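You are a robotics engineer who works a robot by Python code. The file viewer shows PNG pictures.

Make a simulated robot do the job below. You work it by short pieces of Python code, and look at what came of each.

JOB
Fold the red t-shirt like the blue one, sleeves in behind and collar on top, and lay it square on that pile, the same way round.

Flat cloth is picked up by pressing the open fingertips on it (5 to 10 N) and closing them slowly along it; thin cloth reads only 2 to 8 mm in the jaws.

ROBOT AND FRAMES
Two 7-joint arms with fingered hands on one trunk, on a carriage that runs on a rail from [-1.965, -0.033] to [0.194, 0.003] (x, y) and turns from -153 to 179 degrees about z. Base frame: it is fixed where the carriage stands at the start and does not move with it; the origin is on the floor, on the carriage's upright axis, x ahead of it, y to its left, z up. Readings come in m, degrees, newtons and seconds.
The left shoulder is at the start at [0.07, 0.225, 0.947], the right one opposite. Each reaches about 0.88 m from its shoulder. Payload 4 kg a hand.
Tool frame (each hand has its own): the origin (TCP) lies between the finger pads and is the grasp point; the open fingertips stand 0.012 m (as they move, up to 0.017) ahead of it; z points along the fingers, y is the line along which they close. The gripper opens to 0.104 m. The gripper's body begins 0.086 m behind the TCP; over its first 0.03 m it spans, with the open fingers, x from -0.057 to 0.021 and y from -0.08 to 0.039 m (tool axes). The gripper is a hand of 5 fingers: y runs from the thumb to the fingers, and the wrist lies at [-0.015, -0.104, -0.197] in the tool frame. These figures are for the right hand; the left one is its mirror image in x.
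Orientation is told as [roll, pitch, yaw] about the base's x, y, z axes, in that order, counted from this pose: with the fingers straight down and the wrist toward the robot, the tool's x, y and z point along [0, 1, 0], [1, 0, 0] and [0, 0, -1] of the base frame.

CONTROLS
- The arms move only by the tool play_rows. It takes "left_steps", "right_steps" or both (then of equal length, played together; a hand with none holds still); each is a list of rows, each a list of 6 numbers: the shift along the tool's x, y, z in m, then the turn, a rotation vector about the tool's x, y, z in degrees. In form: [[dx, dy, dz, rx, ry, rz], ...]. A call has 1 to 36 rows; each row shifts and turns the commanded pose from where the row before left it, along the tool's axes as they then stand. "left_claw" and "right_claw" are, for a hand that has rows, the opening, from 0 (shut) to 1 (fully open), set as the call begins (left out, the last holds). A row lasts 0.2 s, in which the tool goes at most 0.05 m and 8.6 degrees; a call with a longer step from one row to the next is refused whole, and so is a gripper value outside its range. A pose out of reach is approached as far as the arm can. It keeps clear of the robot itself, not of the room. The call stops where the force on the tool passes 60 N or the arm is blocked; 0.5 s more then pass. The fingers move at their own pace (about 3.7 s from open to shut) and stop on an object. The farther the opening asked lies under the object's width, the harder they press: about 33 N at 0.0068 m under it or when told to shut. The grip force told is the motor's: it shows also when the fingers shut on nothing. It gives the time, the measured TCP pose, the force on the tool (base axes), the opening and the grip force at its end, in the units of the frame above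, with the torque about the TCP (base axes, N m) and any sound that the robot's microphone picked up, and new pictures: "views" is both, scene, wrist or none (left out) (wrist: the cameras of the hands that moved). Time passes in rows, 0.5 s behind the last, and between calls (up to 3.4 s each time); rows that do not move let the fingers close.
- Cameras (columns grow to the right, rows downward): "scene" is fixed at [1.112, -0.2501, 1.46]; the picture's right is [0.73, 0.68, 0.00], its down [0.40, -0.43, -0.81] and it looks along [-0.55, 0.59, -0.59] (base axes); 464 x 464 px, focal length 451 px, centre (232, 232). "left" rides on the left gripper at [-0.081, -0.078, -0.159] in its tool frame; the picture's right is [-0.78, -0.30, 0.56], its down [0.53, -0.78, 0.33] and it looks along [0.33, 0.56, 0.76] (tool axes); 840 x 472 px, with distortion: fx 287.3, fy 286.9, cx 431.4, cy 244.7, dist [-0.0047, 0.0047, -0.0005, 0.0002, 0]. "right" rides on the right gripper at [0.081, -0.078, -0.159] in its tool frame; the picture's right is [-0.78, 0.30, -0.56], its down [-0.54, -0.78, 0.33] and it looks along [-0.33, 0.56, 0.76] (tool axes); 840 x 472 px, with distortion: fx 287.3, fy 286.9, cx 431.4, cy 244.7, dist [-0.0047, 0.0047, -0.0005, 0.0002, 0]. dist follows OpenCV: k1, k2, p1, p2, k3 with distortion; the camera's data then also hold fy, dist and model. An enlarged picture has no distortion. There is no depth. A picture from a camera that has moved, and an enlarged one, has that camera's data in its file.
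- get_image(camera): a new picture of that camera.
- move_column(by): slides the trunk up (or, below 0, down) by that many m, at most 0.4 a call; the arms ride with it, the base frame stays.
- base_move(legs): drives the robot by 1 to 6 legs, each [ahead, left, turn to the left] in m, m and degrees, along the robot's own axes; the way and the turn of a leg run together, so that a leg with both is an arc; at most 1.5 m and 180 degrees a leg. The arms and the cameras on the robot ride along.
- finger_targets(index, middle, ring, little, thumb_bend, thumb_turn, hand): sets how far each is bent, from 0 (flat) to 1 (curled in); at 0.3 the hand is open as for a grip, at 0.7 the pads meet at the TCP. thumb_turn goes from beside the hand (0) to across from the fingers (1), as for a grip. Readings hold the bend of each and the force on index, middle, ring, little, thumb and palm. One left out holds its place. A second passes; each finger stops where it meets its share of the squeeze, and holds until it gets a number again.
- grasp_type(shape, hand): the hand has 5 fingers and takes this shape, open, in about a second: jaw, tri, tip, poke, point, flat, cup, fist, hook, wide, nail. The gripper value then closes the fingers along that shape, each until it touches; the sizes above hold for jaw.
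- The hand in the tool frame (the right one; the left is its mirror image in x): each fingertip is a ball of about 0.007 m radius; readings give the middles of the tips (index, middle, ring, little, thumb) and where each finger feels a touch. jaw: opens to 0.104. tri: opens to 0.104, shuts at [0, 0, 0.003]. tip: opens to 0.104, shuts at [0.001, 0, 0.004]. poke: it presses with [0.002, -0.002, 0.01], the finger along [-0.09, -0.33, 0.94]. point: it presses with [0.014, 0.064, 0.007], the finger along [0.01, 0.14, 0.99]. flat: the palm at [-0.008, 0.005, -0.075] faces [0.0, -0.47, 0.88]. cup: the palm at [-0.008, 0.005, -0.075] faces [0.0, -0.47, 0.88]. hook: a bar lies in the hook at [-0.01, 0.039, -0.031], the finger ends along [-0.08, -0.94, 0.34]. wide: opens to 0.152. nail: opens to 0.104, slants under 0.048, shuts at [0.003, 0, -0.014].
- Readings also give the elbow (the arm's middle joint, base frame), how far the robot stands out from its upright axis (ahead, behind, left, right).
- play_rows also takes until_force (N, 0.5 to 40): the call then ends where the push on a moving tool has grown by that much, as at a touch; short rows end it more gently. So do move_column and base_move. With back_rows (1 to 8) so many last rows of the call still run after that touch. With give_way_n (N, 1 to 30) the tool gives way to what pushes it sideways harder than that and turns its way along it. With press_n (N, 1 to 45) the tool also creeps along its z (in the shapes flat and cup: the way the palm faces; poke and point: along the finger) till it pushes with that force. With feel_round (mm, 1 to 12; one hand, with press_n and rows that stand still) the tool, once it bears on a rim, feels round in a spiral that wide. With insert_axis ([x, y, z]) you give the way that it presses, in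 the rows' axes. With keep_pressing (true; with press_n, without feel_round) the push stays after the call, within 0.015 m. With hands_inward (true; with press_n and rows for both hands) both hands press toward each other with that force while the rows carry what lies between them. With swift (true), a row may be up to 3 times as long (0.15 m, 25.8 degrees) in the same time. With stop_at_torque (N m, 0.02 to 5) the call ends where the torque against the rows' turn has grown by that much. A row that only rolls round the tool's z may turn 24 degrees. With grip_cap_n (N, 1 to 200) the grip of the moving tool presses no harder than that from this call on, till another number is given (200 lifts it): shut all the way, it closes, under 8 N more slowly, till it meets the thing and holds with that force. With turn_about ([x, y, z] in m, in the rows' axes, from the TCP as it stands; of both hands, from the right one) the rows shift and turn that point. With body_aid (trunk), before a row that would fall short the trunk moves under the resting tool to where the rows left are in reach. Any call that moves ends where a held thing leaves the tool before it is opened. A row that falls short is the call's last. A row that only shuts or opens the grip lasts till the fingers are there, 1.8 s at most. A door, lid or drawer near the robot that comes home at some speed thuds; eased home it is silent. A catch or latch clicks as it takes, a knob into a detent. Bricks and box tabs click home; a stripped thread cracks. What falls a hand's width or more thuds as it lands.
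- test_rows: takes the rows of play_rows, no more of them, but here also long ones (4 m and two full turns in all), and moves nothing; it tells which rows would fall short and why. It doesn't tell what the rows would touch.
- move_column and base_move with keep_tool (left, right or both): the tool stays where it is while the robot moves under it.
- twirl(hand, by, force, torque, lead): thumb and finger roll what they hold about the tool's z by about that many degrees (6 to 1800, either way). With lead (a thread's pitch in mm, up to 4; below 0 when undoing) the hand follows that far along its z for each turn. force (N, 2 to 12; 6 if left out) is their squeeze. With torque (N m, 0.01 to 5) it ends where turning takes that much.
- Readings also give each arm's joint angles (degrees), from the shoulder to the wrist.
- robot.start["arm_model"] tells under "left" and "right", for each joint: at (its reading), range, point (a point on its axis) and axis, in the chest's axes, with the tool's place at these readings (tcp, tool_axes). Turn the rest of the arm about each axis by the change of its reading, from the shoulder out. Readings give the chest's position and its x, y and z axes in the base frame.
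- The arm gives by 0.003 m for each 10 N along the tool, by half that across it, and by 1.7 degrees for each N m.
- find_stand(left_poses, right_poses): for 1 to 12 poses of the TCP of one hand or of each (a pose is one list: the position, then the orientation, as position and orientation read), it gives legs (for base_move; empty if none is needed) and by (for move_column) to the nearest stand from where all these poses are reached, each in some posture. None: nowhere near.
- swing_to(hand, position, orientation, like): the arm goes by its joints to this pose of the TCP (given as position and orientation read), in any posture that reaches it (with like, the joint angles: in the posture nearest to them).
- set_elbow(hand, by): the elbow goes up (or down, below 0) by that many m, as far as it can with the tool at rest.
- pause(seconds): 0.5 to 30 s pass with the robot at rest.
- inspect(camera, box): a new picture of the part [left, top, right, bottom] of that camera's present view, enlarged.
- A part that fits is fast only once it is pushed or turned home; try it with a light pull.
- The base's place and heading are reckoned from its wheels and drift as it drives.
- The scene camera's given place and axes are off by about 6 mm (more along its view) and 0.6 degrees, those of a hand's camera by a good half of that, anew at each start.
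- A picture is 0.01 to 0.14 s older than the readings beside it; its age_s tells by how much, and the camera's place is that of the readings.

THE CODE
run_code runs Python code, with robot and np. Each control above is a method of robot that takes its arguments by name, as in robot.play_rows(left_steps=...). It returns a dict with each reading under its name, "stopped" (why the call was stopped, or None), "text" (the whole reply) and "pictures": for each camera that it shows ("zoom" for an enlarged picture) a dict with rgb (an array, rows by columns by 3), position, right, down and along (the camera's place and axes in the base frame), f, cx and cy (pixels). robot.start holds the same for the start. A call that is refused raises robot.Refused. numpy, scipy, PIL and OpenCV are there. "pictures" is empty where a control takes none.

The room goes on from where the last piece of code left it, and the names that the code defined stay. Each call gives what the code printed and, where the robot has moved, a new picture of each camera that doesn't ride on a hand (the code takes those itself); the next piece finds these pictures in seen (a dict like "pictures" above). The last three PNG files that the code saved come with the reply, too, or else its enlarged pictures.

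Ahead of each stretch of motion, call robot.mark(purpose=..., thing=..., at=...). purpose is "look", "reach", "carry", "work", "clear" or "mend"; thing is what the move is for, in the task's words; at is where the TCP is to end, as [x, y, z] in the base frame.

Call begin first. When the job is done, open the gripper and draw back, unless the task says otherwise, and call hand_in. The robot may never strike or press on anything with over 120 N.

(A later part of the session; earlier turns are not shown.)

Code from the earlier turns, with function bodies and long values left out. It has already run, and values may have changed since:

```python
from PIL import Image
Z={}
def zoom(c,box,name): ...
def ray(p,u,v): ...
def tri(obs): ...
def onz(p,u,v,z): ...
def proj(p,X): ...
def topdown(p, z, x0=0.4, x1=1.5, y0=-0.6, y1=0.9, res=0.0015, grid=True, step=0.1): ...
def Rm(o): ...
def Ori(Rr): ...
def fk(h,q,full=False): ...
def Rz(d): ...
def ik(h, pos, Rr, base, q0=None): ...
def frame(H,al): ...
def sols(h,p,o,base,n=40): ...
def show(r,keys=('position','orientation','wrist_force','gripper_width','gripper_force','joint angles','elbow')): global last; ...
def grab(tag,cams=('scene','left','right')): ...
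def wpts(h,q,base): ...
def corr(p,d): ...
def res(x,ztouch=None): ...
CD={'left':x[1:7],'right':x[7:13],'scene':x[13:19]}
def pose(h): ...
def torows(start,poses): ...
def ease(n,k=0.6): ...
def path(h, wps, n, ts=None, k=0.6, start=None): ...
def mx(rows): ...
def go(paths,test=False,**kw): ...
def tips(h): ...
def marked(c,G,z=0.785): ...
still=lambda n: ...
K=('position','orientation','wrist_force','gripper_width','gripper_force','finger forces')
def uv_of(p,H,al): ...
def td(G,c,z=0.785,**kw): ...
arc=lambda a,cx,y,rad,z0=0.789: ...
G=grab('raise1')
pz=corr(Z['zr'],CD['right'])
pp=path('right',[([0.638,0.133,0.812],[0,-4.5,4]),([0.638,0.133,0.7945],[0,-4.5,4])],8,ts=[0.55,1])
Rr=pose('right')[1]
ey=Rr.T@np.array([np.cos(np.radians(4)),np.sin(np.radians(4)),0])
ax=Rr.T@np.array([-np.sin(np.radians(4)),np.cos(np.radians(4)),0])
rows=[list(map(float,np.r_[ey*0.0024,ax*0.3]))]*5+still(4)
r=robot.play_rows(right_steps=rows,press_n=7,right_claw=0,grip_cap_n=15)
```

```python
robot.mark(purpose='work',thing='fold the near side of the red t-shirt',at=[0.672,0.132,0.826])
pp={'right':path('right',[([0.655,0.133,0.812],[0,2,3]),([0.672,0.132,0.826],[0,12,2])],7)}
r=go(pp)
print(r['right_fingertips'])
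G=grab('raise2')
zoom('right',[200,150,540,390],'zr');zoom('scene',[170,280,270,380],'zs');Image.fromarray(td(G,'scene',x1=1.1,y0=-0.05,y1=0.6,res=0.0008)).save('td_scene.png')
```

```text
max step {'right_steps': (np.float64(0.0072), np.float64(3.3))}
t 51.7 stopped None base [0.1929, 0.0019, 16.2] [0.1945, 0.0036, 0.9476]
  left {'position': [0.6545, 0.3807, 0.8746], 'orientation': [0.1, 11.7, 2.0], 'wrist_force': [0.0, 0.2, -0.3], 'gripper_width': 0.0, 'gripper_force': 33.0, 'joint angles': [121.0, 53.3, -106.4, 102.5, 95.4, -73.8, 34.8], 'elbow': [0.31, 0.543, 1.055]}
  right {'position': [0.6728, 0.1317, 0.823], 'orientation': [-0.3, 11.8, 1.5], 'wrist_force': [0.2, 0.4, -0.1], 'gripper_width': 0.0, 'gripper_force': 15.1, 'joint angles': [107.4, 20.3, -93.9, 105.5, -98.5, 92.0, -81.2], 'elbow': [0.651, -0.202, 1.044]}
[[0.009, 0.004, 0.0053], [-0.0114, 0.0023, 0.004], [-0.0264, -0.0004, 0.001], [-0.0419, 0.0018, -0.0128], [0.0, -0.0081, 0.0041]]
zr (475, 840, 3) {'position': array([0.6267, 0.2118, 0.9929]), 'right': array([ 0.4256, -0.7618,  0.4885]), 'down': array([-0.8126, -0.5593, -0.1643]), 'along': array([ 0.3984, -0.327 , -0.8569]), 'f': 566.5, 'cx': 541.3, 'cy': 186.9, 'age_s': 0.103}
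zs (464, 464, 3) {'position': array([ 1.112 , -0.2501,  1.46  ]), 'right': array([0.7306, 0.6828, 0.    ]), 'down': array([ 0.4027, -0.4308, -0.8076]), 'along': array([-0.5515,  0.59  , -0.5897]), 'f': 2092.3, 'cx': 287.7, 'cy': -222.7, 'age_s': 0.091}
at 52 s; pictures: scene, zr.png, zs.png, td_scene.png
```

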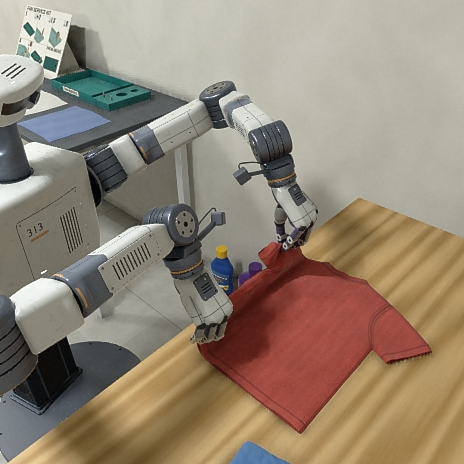

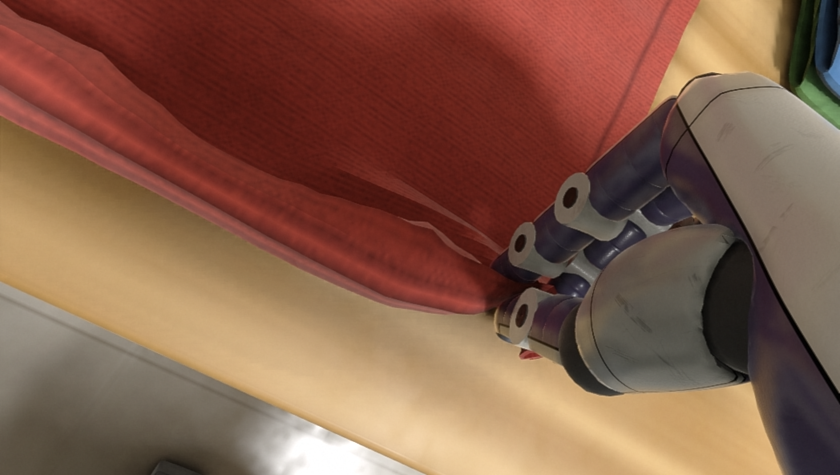

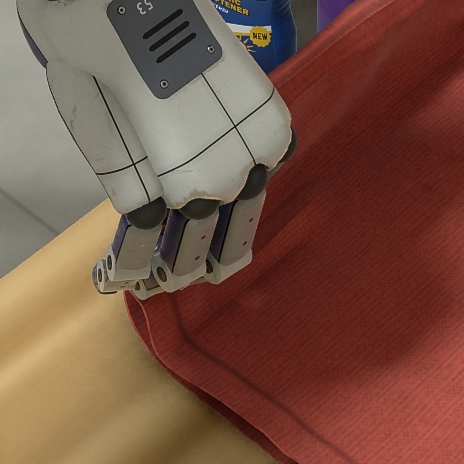

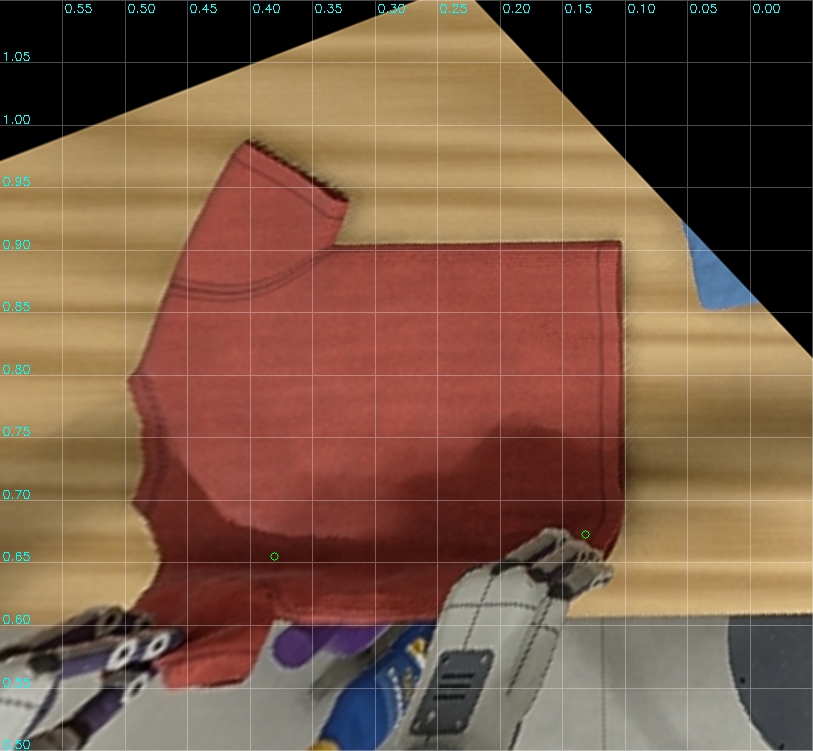

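```python
ZP=corr(Z['z_pile'],CD['right']);PS=corr(Z['pile_side'],CD['right'])
for n,a,b in [('far left',(345,75),(286,66)),('collar r',(522,162),(461,181)),('far right',(570,220),(526,256)),('collar l',(399,88),(326,83))]:
    print(n,tri([(ZP,*a),(PS,*b)]))
print('near left',tri([(ZP,287,283),(corr(Z['z_hem'],CD['scene']),115,384)]))
pp={'left':path('left',[(arc(115,0.667,0.382,0.083),[0,20,2]),(arc(145,0.667,0.382,0.083),[0,28,1])],9),
    'right':path('right',[([0.686,0.130,0.822],[0,22,1]),([0.696,0.129,0.815],[0,32,1])],9)}
t=go(pp,test=True)
robot.mark(purpose='work',thing='fold the near side of the red t-shirt',at=[0.748,0.382,0.805])
r=go(pp)
G=grab('fold1a')
zoom('scene',[170,220,380,430],'zs');Image.fromarray(G['left']['rgb']).save('left.png');Image.fromarray(G['right']['rgb']).save('right.png')
```

```text
far left (array([1.02952053, 0.05958309, 0.81342467]), [0.0007, 0.0007])
collar r (array([ 1.07918852, -0.06072723,  0.81375001]), [0.0007, 0.0007])
far right (array([ 1.06178759, -0.10545382,  0.81755039]), [0.0014, 0.0014])
collar l (array([1.06199111, 0.02897644, 0.80751085]), [0.0007, 0.0007])
near left (array([0.86583524, 0.02474924, 0.81312988]), [0.0004, 0.0004])
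max step {'left_steps': (np.float64(0.0128), np.float64(2.4)), 'right_steps': (np.float64(0.0035), np.float64(3.0))}
every row is in reach
left fingertips at the last pose, as now bent (base frame): [[0.737, 0.375, 0.829], [0.736, 0.392, 0.831], [0.734, 0.409, 0.835], [0.741, 0.425, 0.846], [0.726, 0.382, 0.836]]
right fingertips at the last pose, as now bent (base frame): [[0.696, 0.138, 0.808], [0.696, 0.118, 0.81], [0.696, 0.102, 0.814], [0.705, 0.088, 0.824], [0.687, 0.129, 0.816]]
max step {'left_steps': (np.float64(0.0128), np.float64(2.4)), 'right_steps': (np.float64(0.0035), np.float64(3.0))}
t 53.9 stopped None base [0.193, 0.0019, 16.2] [0.1945, 0.0036, 0.9484]
  left {'position': [0.7346, 0.3816, 0.8358], 'orientation': [0.1, 28.2, 1.0], 'wrist_force': [-0.4, 0.0, 0.0], 'gripper_width': 0.0, 'gripper_force': 33.0, 'joint angles': [110.4, 32.0, -107.1, 68.0, 105.3, -82.8, 18.7], 'elbow': [0.425, 0.475, 1.047]}
  right {'position': [0.6962, 0.1294, 0.8148], 'orientation': [0.3, 32.1, 1.4], 'wrist_force': [0.3, 0.6, -0.2], 'gripper_width': 0.0, 'gripper_force': 14.9, 'joint angles': [101.3, 20.5, -90.4, 87.8, -84.4, 93.0, -97.8], 'elbow': [0.659, -0.201, 1.012]}
zs (464, 464, 3) {'position': array([ 1.112 , -0.2501,  1.46  ]), 'right': array([0.7306, 0.6828, 0.    ]), 'down': array([ 0.4027, -0.4308, -0.8076]), 'along': array([-0.5515,  0.59  , -0.5897]), 'f': 996.3, 'cx': 137.0, 'cy': 26.5, 'age_s': 0.088}
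at 54 s; pictures: scene, zs.png, left.png, right.png
```

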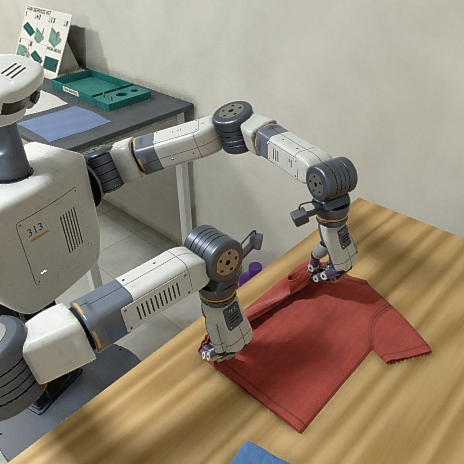

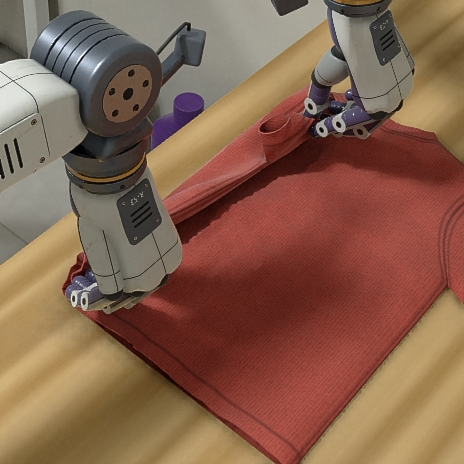

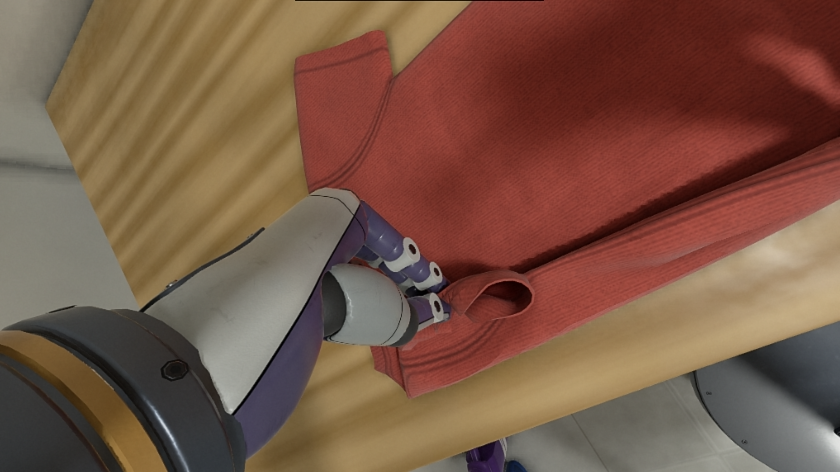

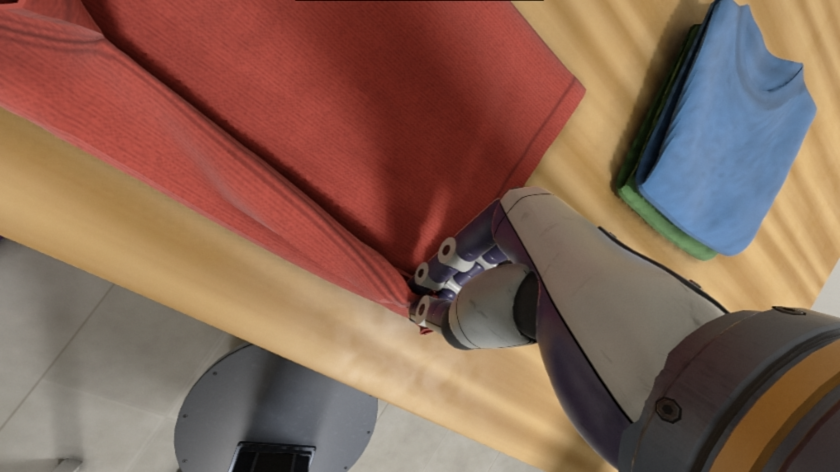

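```python
zoom('right',[600,0,830,270],'pile3')
Image.fromarray(td(G,'left',z=0.795,x0=0.58,x1=1.02,y0=0.05,y1=0.55,res=0.0006,step=0.025)).save('td_left.png')
Image.fromarray(td(G,'right',z=0.795,x0=0.58,x1=1.02,y0=0.05,y1=0.55,res=0.0006,step=0.025)).save('td_right.png')
```

```text
pile3 (475, 840, 3) {'position': array([0.7125, 0.2097, 0.9901]), 'right': array([ 0.564 , -0.7643,  0.3125]), 'down': array([-0.8223, -0.5543,  0.1284]), 'along': array([ 0.0751, -0.3294, -0.9412]), 'f': 505.0, 'cx': 78.4, 'cy': 429.7, 'age_s': 0.099}
at 54 s; pictures: pile3.png, td_left.png, td_right.png
```

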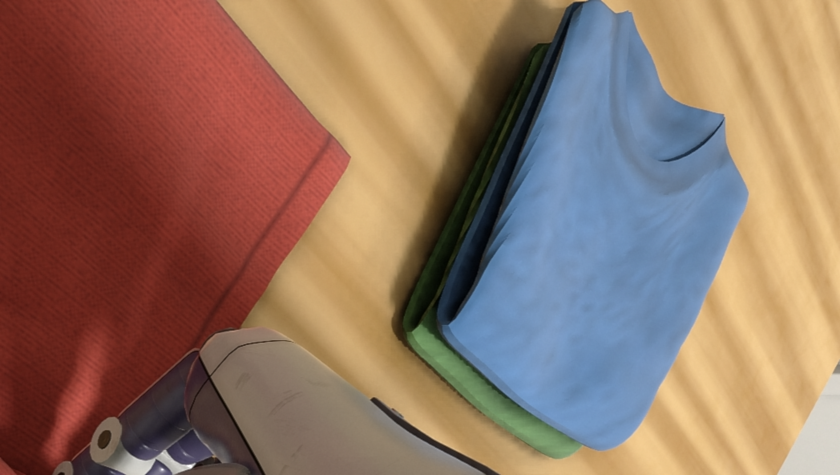

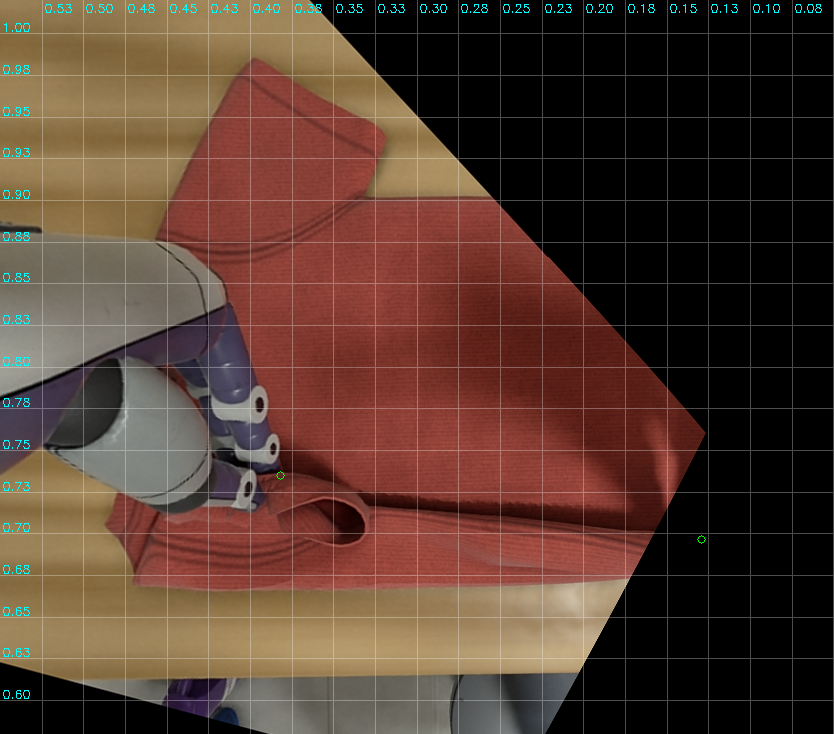

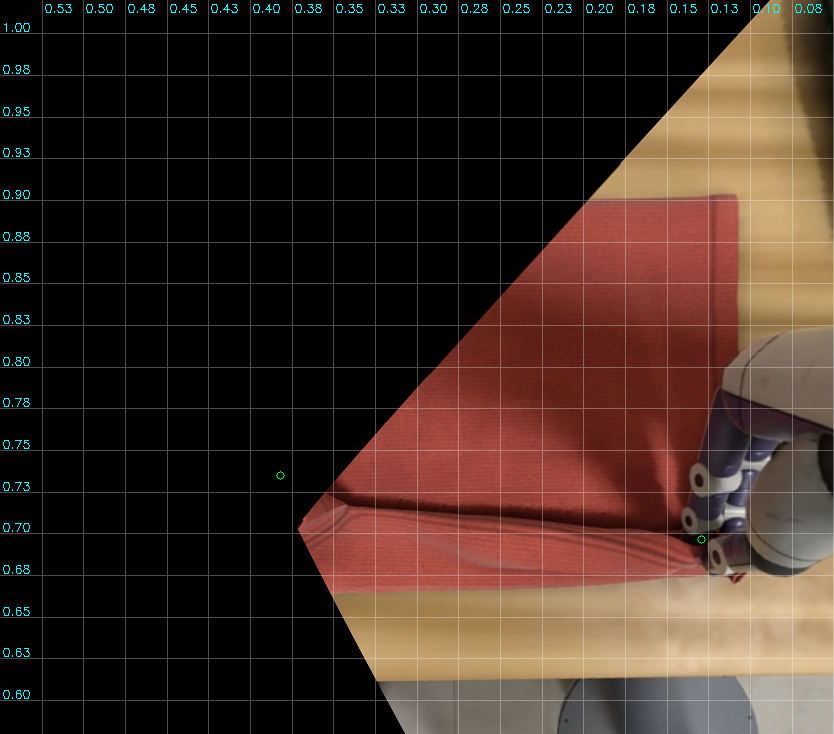

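```python
pp={'left':path('left',[([0.750,0.382,0.815],[0,32,1]),([0.755,0.382,0.807],[0,32,1])],6),
    'right':path('right',[([0.700,0.129,0.807],[0,34,1])],6)}
r=go(pp)
robot.mark(purpose='clear',thing='let go of the near side of the red t-shirt',at=[0.772,0.382,0.815])
pp={'left':path('left',[([0.772,0.382,0.814],[0,16,1])],7),
    'right':path('right',[([0.716,0.129,0.812],[0,16,1])],7)}
r=go(pp,left_claw=0.29,right_claw=0.29)
G=grab('fold1b')
zoom('scene',[170,220,380,430],'zs');zoom('left',[330,170,650,410],'zl');zoom('right',[220,150,540,390],'zr')
```

```text
max step {'left_steps': (np.float64(0.0077), np.float64(1.1)), 'right_steps': (np.float64(0.0019), np.float64(0.4))}
t 55.5 stopped None base [0.1929, 0.0019, 16.2] [0.1946, 0.0036, 0.9484]
  left {'position': [0.7555, 0.3821, 0.8069], 'orientation': [0.0, 32.2, 1.0], 'wrist_force': [-0.4, 0.0, -0.2], 'gripper_width': 0.0, 'gripper_force': 33.0, 'joint angles': [105.5, 25.9, -106.9, 56.9, 105.9, -84.8, 13.9], 'elbow': [0.456, 0.449, 1.027]}
  right {'position': [0.7001, 0.1289, 0.8065], 'orientation': [0.0, 33.9, 1.1], 'wrist_force': [0.2, 0.6, -0.2], 'gripper_width': 0.0, 'gripper_force': 14.7, 'joint angles': [100.1, 20.2, -90.6, 85.8, -83.8, 93.1, -99.3], 'elbow': [0.66, -0.1991, 1.005]}
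max step {'left_steps': (np.float64(0.0034), np.float64(3.1)), 'right_steps': (np.float64(0.0032), np.float64(3.4))}
t 57.3 stopped None base [0.1929, 0.0019, 16.2] [0.1944, 0.0039, 0.9474]
  left {'position': [0.7715, 0.3826, 0.8145], 'orientation': [-0.3, 16.0, 0.9], 'wrist_force': [-0.4, -0.2, -0.2], 'gripper_width': 0.0316, 'gripper_force': 0.0, 'joint angles': [108.7, 34.5, -107.3, 72.6, 99.1, -68.9, 22.0], 'elbow': [0.417, 0.486, 1.035]}
  right {'position': [0.7156, 0.1299, 0.8127], 'orientation': [-0.1, 16.2, 1.0], 'wrist_force': [0.1, 0.5, -0.7], 'gripper_width': 0.0304, 'gripper_force': 0.0, 'joint angles': [104.4, 21.1, -93.9, 96.2, -97.3, 89.9, -90.4], 'elbow': [0.655, -0.206, 1.027]}
zs (464, 464, 3) {'position': array([ 1.112 , -0.2501,  1.46  ]), 'right': array([0.7306, 0.6828, 0.    ]), 'down': array([ 0.4027, -0.4308, -0.8076]), 'along': array([-0.5515,  0.59  , -0.5897]), 'f': 996.3, 'cx': 137.0, 'cy': 26.5, 'age_s': 0.078}
zl (475, 840, 3) {'position': array([0.7418, 0.3017, 0.9889]), 'right': array([-0.4234, -0.7864, -0.4497]), 'down': array([-0.8478,  0.519 , -0.1093]), 'along': array([ 0.3193,  0.335 , -0.8865]), 'f': 566.4, 'cx': 304.5, 'cy': 147.4, 'age_s': 0.081}
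zr (475, 840, 3) {'position': array([0.6832, 0.2102, 0.9857]), 'right': array([ 0.4542, -0.766 ,  0.4549]), 'down': array([-0.8278, -0.5516, -0.1025]), 'along': array([ 0.3294, -0.3301, -0.8846]), 'f': 566.4, 'cx': 521.5, 'cy': 186.9, 'age_s': 0.09}
at 57 s; pictures: scene, zs.png, zl.png, zr.png
```

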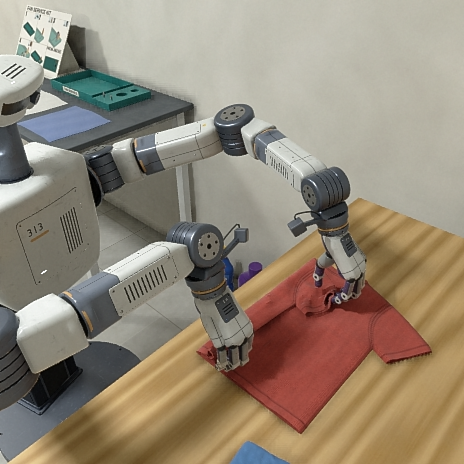

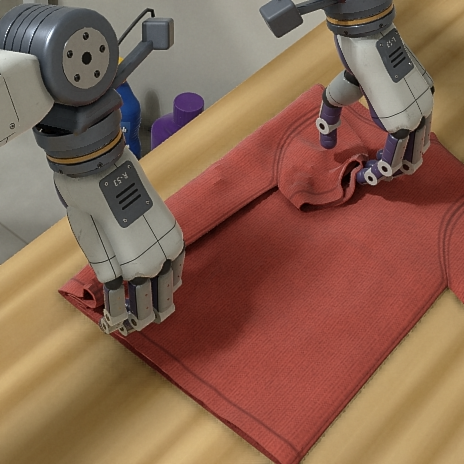

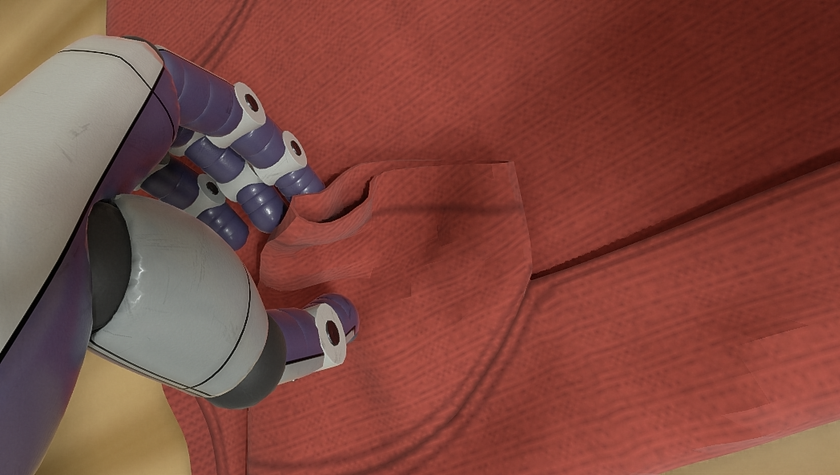

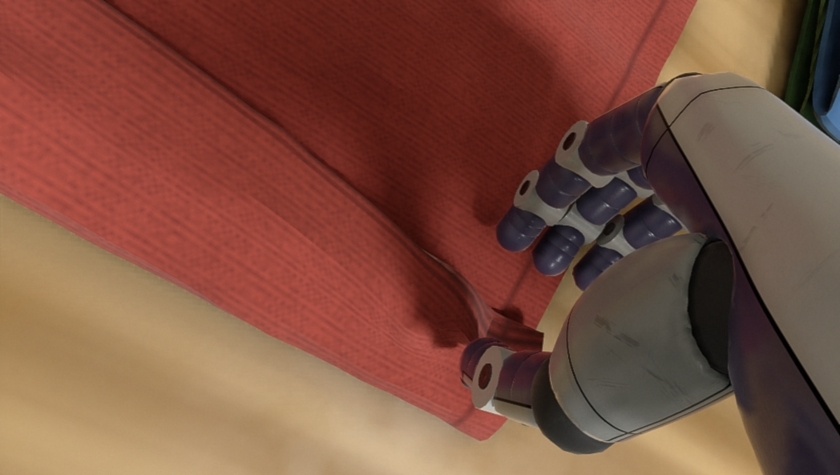

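```python
robot.mark(purpose='reach',thing='far hem corner and sleeve of the red t-shirt',at=[0.83,0.13,0.83])
pp={'left':path('left',[([0.795,0.384,0.811],[0,4,0]),([0.85,0.388,0.809],[0,0,-2]),([0.885,0.388,0.83],[0,0,-4])],14,ts=[0.25,0.7,1]),
    'right':path('right',[([0.722,0.122,0.806],[0,3,1]),([0.772,0.121,0.805],[0,0,1]),([0.82,0.13,0.83],[0,0,1])],14,ts=[0.25,0.7,1])}
r=go(pp)
r=robot.base_move(legs=[[0,0,-15]],keep_tool='both');show(r)
G=grab('fold1c')
Image.fromarray(td(G,'scene',x0=0.58,x1=1.05,y0=0.05,y1=0.55,res=0.0006,step=0.025)).save('td_scene.png')
Image.fromarray(td(G,'left',x0=0.58,x1=1.05,y0=0.05,y1=0.55,res=0.0006,step=0.025)).save('td_left.png')
Image.fromarray(td(G,'right',x0=0.58,x1=1.05,y0=0.05,y1=0.55,res=0.0006,step=0.025)).save('td_right.png')
```

```text
max step {'left_steps': (np.float64(0.0122), np.float64(3.7)), 'right_steps': (np.float64(0.0133), np.float64(4.0))}
t 60.5 stopped None base [0.1929, 0.0019, 16.2] [0.1945, 0.0037, 0.9483]
  left {'position': [0.8846, 0.3874, 0.8299], 'orientation': [0.1, 0.0, -3.9], 'wrist_force': [-0.2, -0.1, -0.3], 'gripper_width': 0.0316, 'gripper_force': 0.1, 'joint angles': [101.8, 24.9, -100.5, 51.7, 97.3, -55.7, 7.4], 'elbow': [0.463, 0.446, 1.01]}
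  right {'position': [0.8197, 0.1295, 0.8295], 'orientation': [0.0, 0.2, 0.9], 'wrist_force': [0.1, -0.1, -0.5], 'gripper_width': 0.0304, 'gripper_force': 0.0, 'joint angles': [105.8, 20.3, -98.4, 87.8, -111.7, 83.0, -95.7], 'elbow': [0.654, -0.202, 1.0339]}
t 63.1 stopped None base [0.1963, 0.0024, 0.8] [0.1945, 0.0037, 0.9469]
  left {'position': [0.8861, 0.3859, 0.8305], 'orientation': [0.3, -0.2, -4.4], 'wrist_force': [0.0, -0.1, 0.0], 'gripper_width': 0.0316, 'gripper_force': 0.1, 'joint angles': [108.6, 51.8, -106.5, 72.3, 91.1, -55.8, 16.6], 'elbow': [0.472, 0.488, 1.013]}
  right {'position': [0.8196, 0.1278, 0.8297], 'orientation': [0.0, 0.2, 0.6], 'wrist_force': [0.2, -0.1, -0.3], 'gripper_width': 0.0304, 'gripper_force': 0.0, 'joint angles': [104.0, -1.5, -95.8, 70.1, -110.2, 78.1, -104.8], 'elbow': [0.597, -0.186, 1.027]}
at 63 s; pictures: scene, td_scene.png, td_left.png, td_right.png
```

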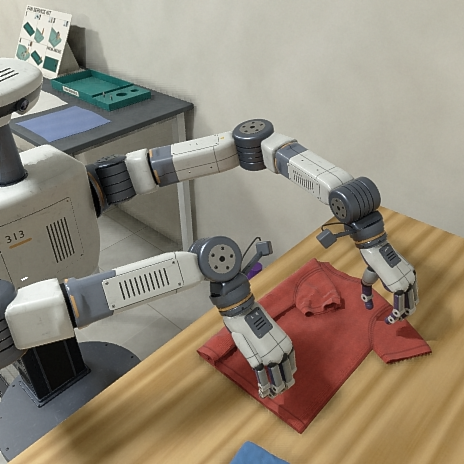

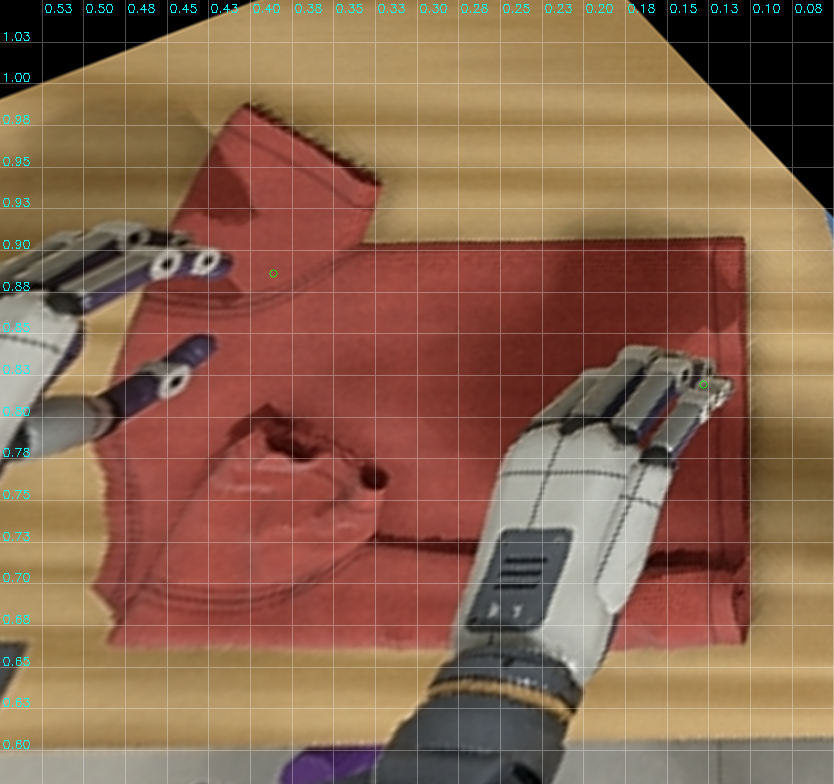

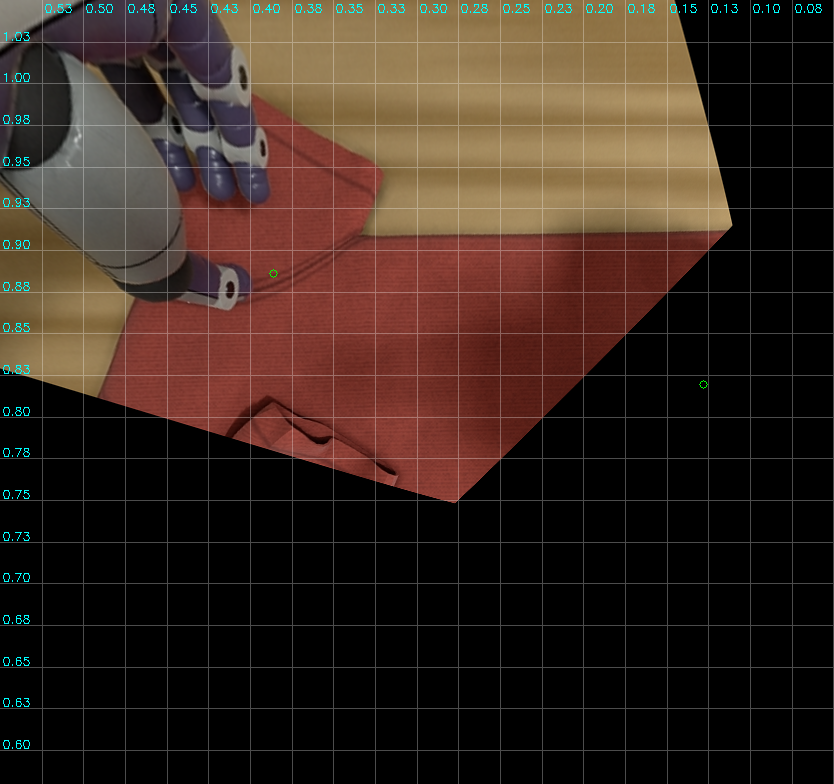

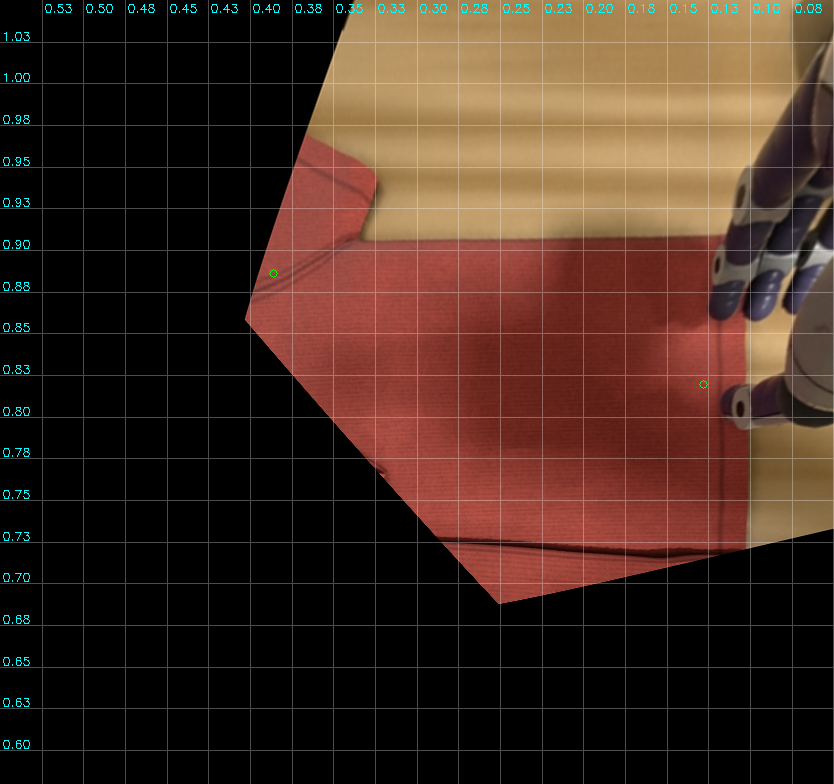

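```python
robot.mark(purpose='reach',thing='far hem corner and sleeve of the red t-shirt',at=[0.893,0.128,0.795])
pp={'left':path('left',[([0.952,0.389,0.818],[0,0,-11]),([0.961,0.389,0.7975],[0,0,-12])],11,ts=[0.6,1]),
    'right':path('right',[([0.886,0.128,0.818],[0,0,0.5]),([0.893,0.128,0.7975],[0,0,0.5])],11,ts=[0.6,1])}
t=go(pp,test=True)
assert 'every row is in reach' in t['text']
r=go(pp,left_claw=0.40,right_claw=0.35)
print(np.round(tips('left'),4),np.round(tips('right'),4))
zoom('left',[350,190,560,380],'zl');zoom('right',[300,190,510,380],'zr')
```

```text
max step {'left_steps': (np.float64(0.0134), np.float64(1.3)), 'right_steps': (np.float64(0.0136), np.float64(0.0))}
every row is in reach
left fingertips at the last pose, as now bent (base frame): [[0.981, 0.378, 0.794], [0.985, 0.395, 0.794], [0.988, 0.412, 0.798], [0.994, 0.426, 0.81], [0.939, 0.394, 0.794]]
right fingertips at the last pose, as now bent (base frame): [[0.915, 0.134, 0.793], [0.915, 0.117, 0.793], [0.916, 0.1, 0.797], [0.917, 0.085, 0.809], [0.869, 0.128, 0.795]]
max step {'left_steps': (np.float64(0.0134), np.float64(1.3)), 'right_steps': (np.float64(0.0136), np.float64(0.0))}
t 65.8 stopped None base [0.1963, 0.0024, 0.8] [0.1946, 0.0036, 0.9462]
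  left {'position': [0.9605, 0.3889, 0.7972], 'orientation': [-0.2, -0.1, -11.9], 'wrist_force': [-0.2, 0.3, -0.1], 'gripper_width': 0.0416, 'gripper_force': 0.1, 'joint angles': [97.2, 36.6, -97.5, 40.4, 103.1, -55.7, -11.1], 'elbow': [0.541, 0.421, 0.979]}
  right {'position': [0.893, 0.1285, 0.7973], 'orientation': [0.0, 0.2, 0.6], 'wrist_force': [0.2, -0.1, -0.2], 'gripper_width': 0.0356, 'gripper_force': 0.0, 'joint angles': [97.1, -8.5, -93.9, 47.6, -113.2, 71.5, -118.7], 'elbow': [0.598, -0.145, 0.986]}
[[0.9867 0.3762 0.7932]
 [0.9906 0.394  0.7935]
 [0.9939 0.41   0.7974]
 [0.9984 0.4236 0.8093]
 [0.932  0.3954 0.7945]] [[0.9177 0.1351 0.7932]
 [0.918  0.1182 0.7932]
 [0.9195 0.1002 0.7969]
 [0.9215 0.0857 0.8096]
 [0.8665 0.1279 0.7941]]
zl (475, 840, 3) {'position': array([0.8674, 0.3262, 0.9558]), 'right': array([-0.4474, -0.7013, -0.5551]), 'down': array([-0.6498,  0.6813, -0.337 ]), 'along': array([ 0.6145,  0.2099, -0.7605]), 'f': 715.8, 'cx': 361.1, 'cy': 136.3, 'age_s': 0.102}
zr (475, 840, 3) {'position': array([0.8147, 0.2081, 0.9552]), 'right': array([ 0.3062, -0.7726,  0.5561]), 'down': array([-0.7716, -0.5435, -0.3305]), 'along': array([ 0.5575, -0.3279, -0.7626]), 'f': 715.5, 'cx': 485.9, 'cy': 136.2, 'age_s': 0.078}
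at 66 s; pictures: scene, zl.png, zr.png
```

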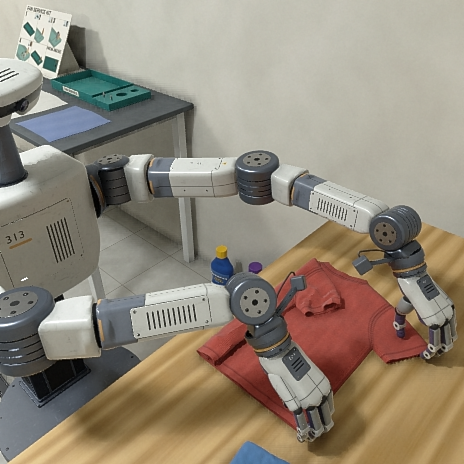

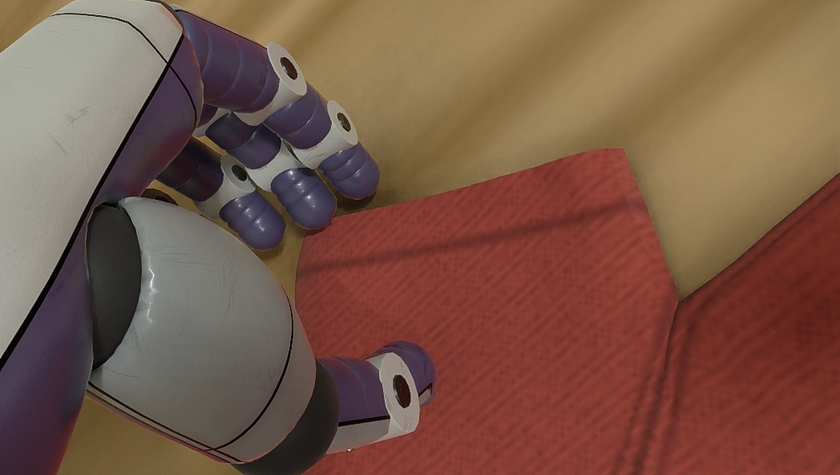

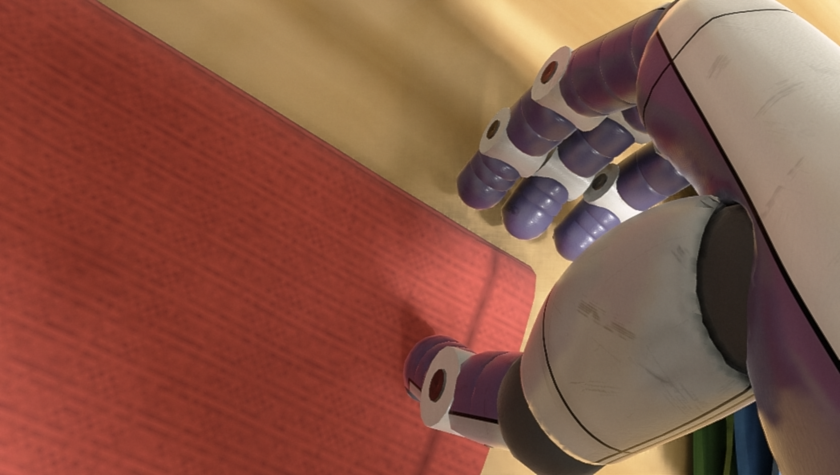

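```python
robot.mark(purpose='work',thing='pinch the far hem corner and sleeve of the red t-shirt',at=[0.876,0.128,0.793])
r=robot.play_rows(left_steps=still(6),right_steps=still(6),press_n=7);show(r,K)
print(np.round(tips('left'),4),np.round(tips('right'),4),r['left_torque'],r['right_torque'])
ok=min(r['left_wrist_force'][2],r['right_wrist_force'][2])>4
if ok:
    r=robot.play_rows(left_steps=[[0,-0.0028,0,0,0,0]]*7+still(4),right_steps=[[0,-0.0027,0,0,0,0]]*6+still(5),press_n=7,left_claw=0,right_claw=0,grip_cap_n=15);show(r,K)
    print(r['left_fingertips'],r['right_fingertips'])
    zoom('left',[350,190,560,380],'zl');zoom('right',[300,190,510,380],'zr')
```

```text
t 67.5 stopped None base [0.1963, 0.0024, 0.8] [0.1931, 0.0031, 0.9463]
  left {'position': [0.9602, 0.389, 0.7936], 'orientation': [-0.2, -0.2, -11.8], 'wrist_force': [0.1, 0.1, 6.2], 'gripper_width': 0.0412, 'gripper_force': 0.1, 'finger forces': [0.0, 0.1, 0.1, 0.0, 0.0, 0.0]}
  right {'position': [0.8917, 0.1279, 0.7926], 'orientation': [0.1, 0.3, 0.5], 'wrist_force': [0.7, 0.4, 7.0], 'gripper_width': 0.0376, 'gripper_force': 0.1, 'finger forces': [0.0, 0.0, 0.0, 0.0, 0.1, 0.0]}
[[0.9864 0.3764 0.7896]
 [0.9908 0.3936 0.7895]
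 [0.9935 0.4101 0.7938]
 [0.9981 0.4237 0.8058]
 [0.9324 0.3947 0.7911]] [[0.9164 0.1344 0.7885]
 [0.9167 0.1175 0.7885]
 [0.9181 0.0995 0.7921]
 [0.9201 0.085  0.8048]
 [0.8652 0.1274 0.7894]] [0.05, 0.14, -0.01] [-0.01, 0.21, -0.01]
t 70.0 stopped None base [0.1963, 0.0024, 0.8] [0.1928, 0.0031, 0.9462]
  left {'position': [0.9407, 0.3919, 0.7935], 'orientation': [-0.2, -0.4, -11.8], 'wrist_force': [-0.6, -0.6, 6.5], 'gripper_width': 0.0, 'gripper_force': 15.0, 'finger forces': [0.0, 0.0, 0.1, 0.0, 0.0, 0.1]}
  right {'position': [0.8754, 0.1279, 0.7939], 'orientation': [0.1, 0.1, 0.6], 'wrist_force': [-1.0, 1.1, 6.0], 'gripper_width': 0.0, 'gripper_force': 14.7, 'finger forces': [0.0, 0.0, 0.0, 0.0, 0.0, 0.1]}
[[-0.0052, 0.005, 0.0058], [0.0108, 0.0049, 0.005], [0.0282, -0.0013, -0.0008], [0.0421, 0.001, -0.0122], [0.0006, -0.0088, 0.0029]] [[0.0066, 0.0044, 0.0061], [-0.0128, 0.0016, 0.0048], [-0.0278, -0.0002, -0.0002], [-0.043, 0.0014, -0.0132], [0.0001, -0.0075, 0.0036]]
zl (475, 840, 3) {'position': array([0.8469, 0.3292, 0.9518]), 'right': array([-0.4439, -0.703 , -0.5556]), 'down': array([-0.6491,  0.6797, -0.3415]), 'along': array([ 0.6178,  0.2091, -0.7581]), 'f': 715.8, 'cx': 361.1, 'cy': 136.3, 'age_s': 0.081}
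zr (475, 840, 3) {'position': array([0.7967, 0.2073, 0.9519]), 'right': array([ 0.3051, -0.7736,  0.5554]), 'down': array([-0.7708, -0.5431, -0.333 ]), 'along': array([ 0.5593, -0.3265, -0.762 ]), 'f': 715.5, 'cx': 485.9, 'cy': 136.2, 'age_s': 0.09}
at 70 s; pictures: scene, zl.png, zr.png
```

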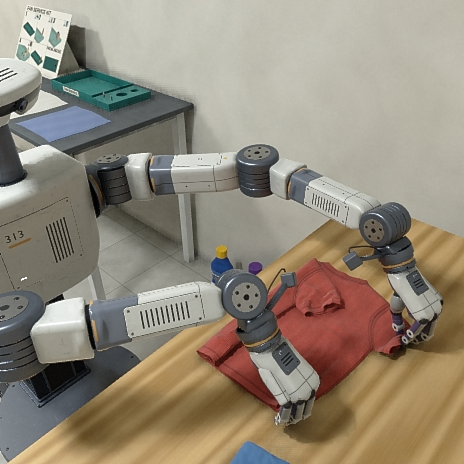

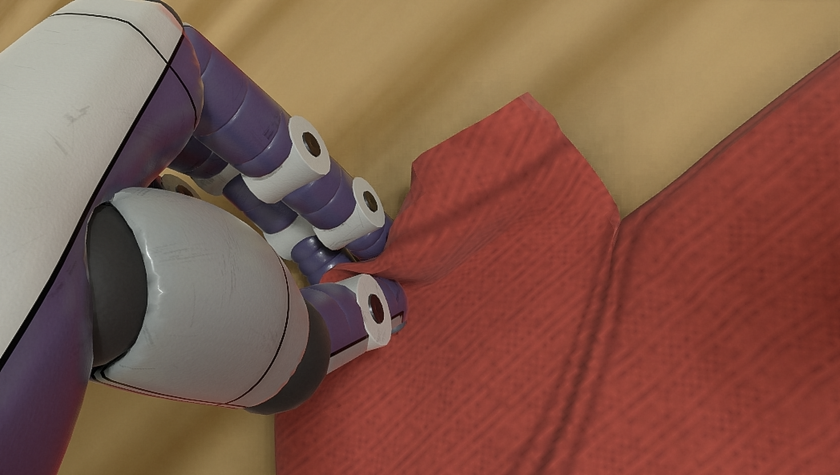

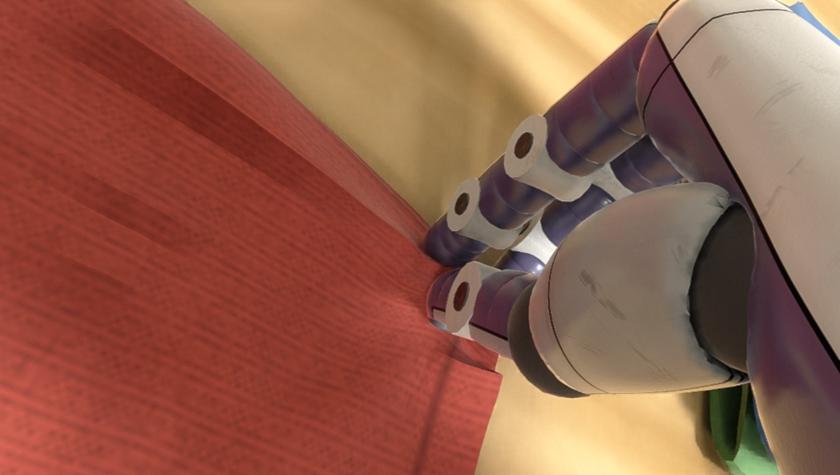

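```python
robot.mark(purpose='work',thing='fold the far side of the red t-shirt',at=[0.80,0.128,0.81])
farc=lambda a,cx,y,rad,z0=0.791:np.array([cx+rad*np.cos(np.radians(a)),y,z0+rad*np.sin(np.radians(a))])
pp={'left':path('left',[(farc(18,0.835,0.392,0.103),[0,-2,-10]),(farc(36,0.835,0.392,0.102),[0,-5,-8])],8),
    'right':path('right',[(farc(25,0.835,0.128,0.040),[0,-2,0.5]),(farc(50,0.835,0.128,0.040),[0,-5,0.5])],8)}
r=go(pp)
print(r['left_fingertips'],r['right_fingertips'])
zoom('left',[330,150,650,390],'zl');zoom('right',[220,150,540,390],'zr');zoom('scene',[240,250,450,460],'zs')
```

```text
max step {'left_steps': (np.float64(0.0102), np.float64(1.2)), 'right_steps': (np.float64(0.0051), np.float64(0.9))}
t 71.9 stopped None base [0.1963, 0.0024, 0.8] [0.1946, 0.0035, 0.947]
  left {'position': [0.9185, 0.3925, 0.845], 'orientation': [0.0, -4.4, -8.2], 'wrist_force': [-0.3, -0.1, -0.3], 'gripper_width': 0.0, 'gripper_force': 15.3, 'joint angles': [103.6, 49.2, -98.5, 63.6, 93.1, -54.3, 6.1], 'elbow': [0.488, 0.478, 1.0]}
  right {'position': [0.8617, 0.128, 0.8172], 'orientation': [-0.2, -4.8, 0.6], 'wrist_force': [0.1, 0.3, -0.4], 'gripper_width': 0.0, 'gripper_force': 15.2, 'joint angles': [99.3, -3.1, -93.9, 64.0, -119.2, 75.3, -107.6], 'elbow': [0.602, -0.176, 1.001]}
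[[-0.0052, 0.005, 0.0058], [0.0108, 0.0049, 0.005], [0.0282, -0.0013, -0.0008], [0.0421, 0.001, -0.0122], [0.0006, -0.0088, 0.0029]] [[0.0078, 0.0049, 0.005], [-0.0118, 0.0017, 0.0054], [-0.0278, -0.0002, -0.0002], [-0.043, 0.0014, -0.0132], [0.0004, -0.0072, 0.004]]
zl (475, 840, 3) {'position': array([0.8179, 0.3249, 0.997 ]), 'right': array([-0.3594, -0.7323, -0.5785]), 'down': array([-0.6648,  0.6359, -0.3919]), 'along': array([ 0.6549,  0.2437, -0.7154]), 'f': 566.5, 'cx': 304.5, 'cy': 186.9, 'age_s': 0.105}
zr (475, 840, 3) {'position': array([0.7697, 0.2084, 0.967 ]), 'right': array([ 0.2561, -0.7709,  0.5832]), 'down': array([-0.74  , -0.5445, -0.3947]), 'along': array([ 0.6219, -0.3305, -0.71  ]), 'f': 566.4, 'cx': 521.5, 'cy': 186.9, 'age_s': 0.08}
zs (464, 464, 3) {'position': array([ 1.112 , -0.2501,  1.46  ]), 'right': array([0.7306, 0.6828, 0.    ]), 'down': array([ 0.4027, -0.4308, -0.8076]), 'along': array([-0.5515,  0.59  , -0.5897]), 'f': 996.3, 'cx': -17.7, 'cy': -39.8, 'age_s': 0.102}
at 72 s; pictures: scene, zl.png, zr.png, zs.png
```

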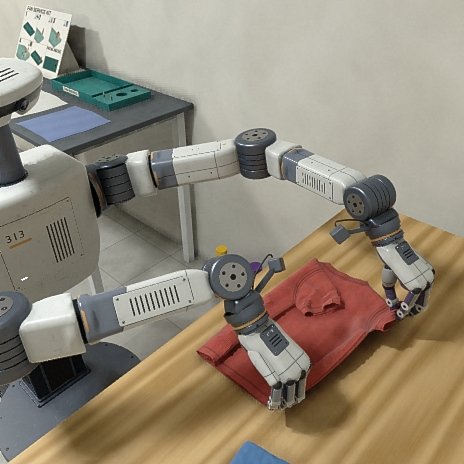

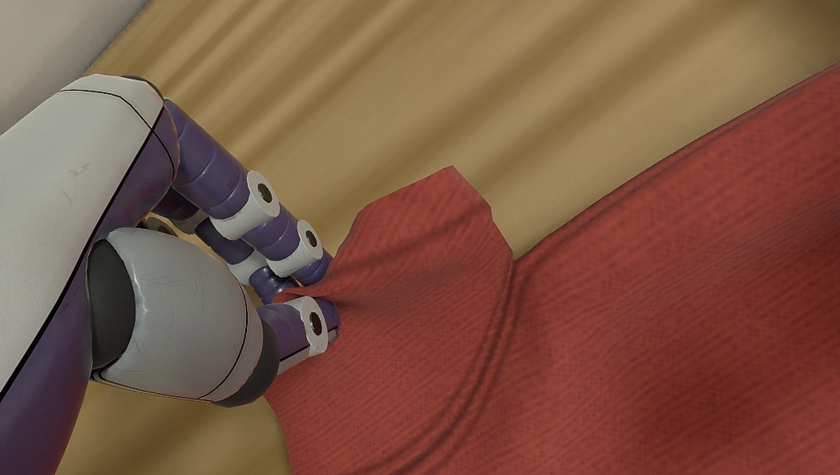

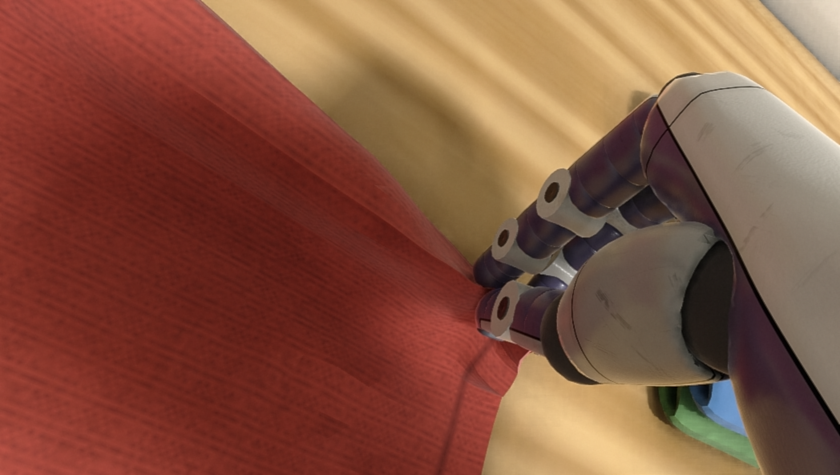

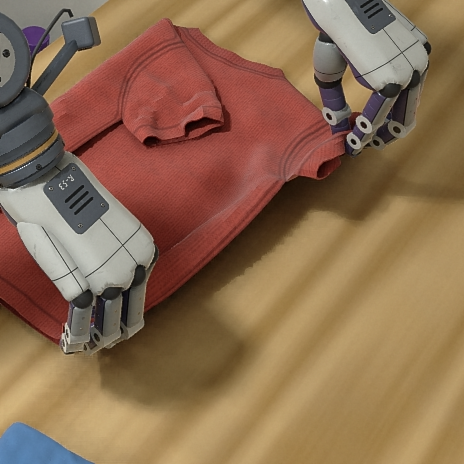

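```python
pp={'left':path('left',[(farc(65,0.835,0.392,0.102),[0,-9,-5]),(farc(95,0.835,0.392,0.102),[0,-14,-2]),(farc(125,0.835,0.392,0.103),[0,-19,0]),(farc(152,0.835,0.392,0.104),[0,-24,2])],18,ts=[.25,.5,.76,1]),
    'right':path('right',[(farc(75,0.835,0.128,0.040),[0,-9,1]),(farc(100,0.835,0.128,0.040),[0,-14,2]),(farc(125,0.835,0.127,0.042),[0,-19,3]),(farc(148,0.835,0.127,0.045),[0,-24,4])],18,ts=[.25,.5,.76,1])}
t=go(pp,test=True)
assert 'every row is in reach' in t['text']
r=go(pp)
G=grab('fold2a')
zoom('scene',[180,230,390,440],'zs')
Image.fromarray(td(G,'scene',z=0.792,x0=0.58,x1=1.0,y0=0.05,y1=0.55,res=0.0006,step=0.025)).save('td_scene.png')
Image.fromarray(td(G,'right',z=0.792,x0=0.58,x1=1.0,y0=0.05,y1=0.55,res=0.0006,step=0.025)).save('td_right.png')
Image.fromarray(G['left']['rgb']).save('left.png')
```

```text
max step {'left_steps': (np.float64(0.016), np.float64(1.7)), 'right_steps': (np.float64(0.0051), np.float64(1.5))}
every row is in reach
left fingertips at the last pose, as now bent (base frame): [[0.75, 0.388, 0.836], [0.75, 0.404, 0.836], [0.742, 0.42, 0.838], [0.738, 0.434, 0.85], [0.736, 0.393, 0.832]]
right fingertips at the last pose, as now bent (base frame): [[0.803, 0.135, 0.812], [0.802, 0.115, 0.81], [0.799, 0.099, 0.814], [0.795, 0.084, 0.826], [0.793, 0.127, 0.808]]
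max step {'left_steps': (np.float64(0.016), np.float64(1.7)), 'right_steps': (np.float64(0.0051), np.float64(1.5))}
t 76.2 stopped None base [0.1963, 0.0024, 0.8] [0.1946, 0.0035, 0.9464]
  left {'position': [0.7434, 0.3928, 0.839], 'orientation': [0.4, -24.1, 1.6], 'wrist_force': [0.1, -0.6, -0.2], 'gripper_width': 0.0, 'gripper_force': 15.3, 'joint angles': [108.9, 86.6, -103.8, 122.6, 48.7, -48.1, 53.3], 'elbow': [0.294, 0.569, 0.955]}
  right {'position': [0.7971, 0.1275, 0.8144], 'orientation': [0.2, -24.4, 3.7], 'wrist_force': [0.4, 0.2, 0.0], 'gripper_width': 0.0, 'gripper_force': 14.5, 'joint angles': [101.7, 3.1, -101.6, 94.5, -141.3, 81.1, -81.4], 'elbow': [0.602, -0.214, 1.012]}
zs (464, 464, 3) {'position': array([ 1.112 , -0.2501,  1.46  ]), 'right': array([0.7306, 0.6828, 0.    ]), 'down': array([ 0.4027, -0.4308, -0.8076]), 'along': array([-0.5515,  0.59  , -0.5897]), 'f': 996.3, 'cx': 114.9, 'cy': 4.4, 'age_s': 0.087}
at 76 s; pictures: scene, td_scene.png, td_right.png, left.png
```

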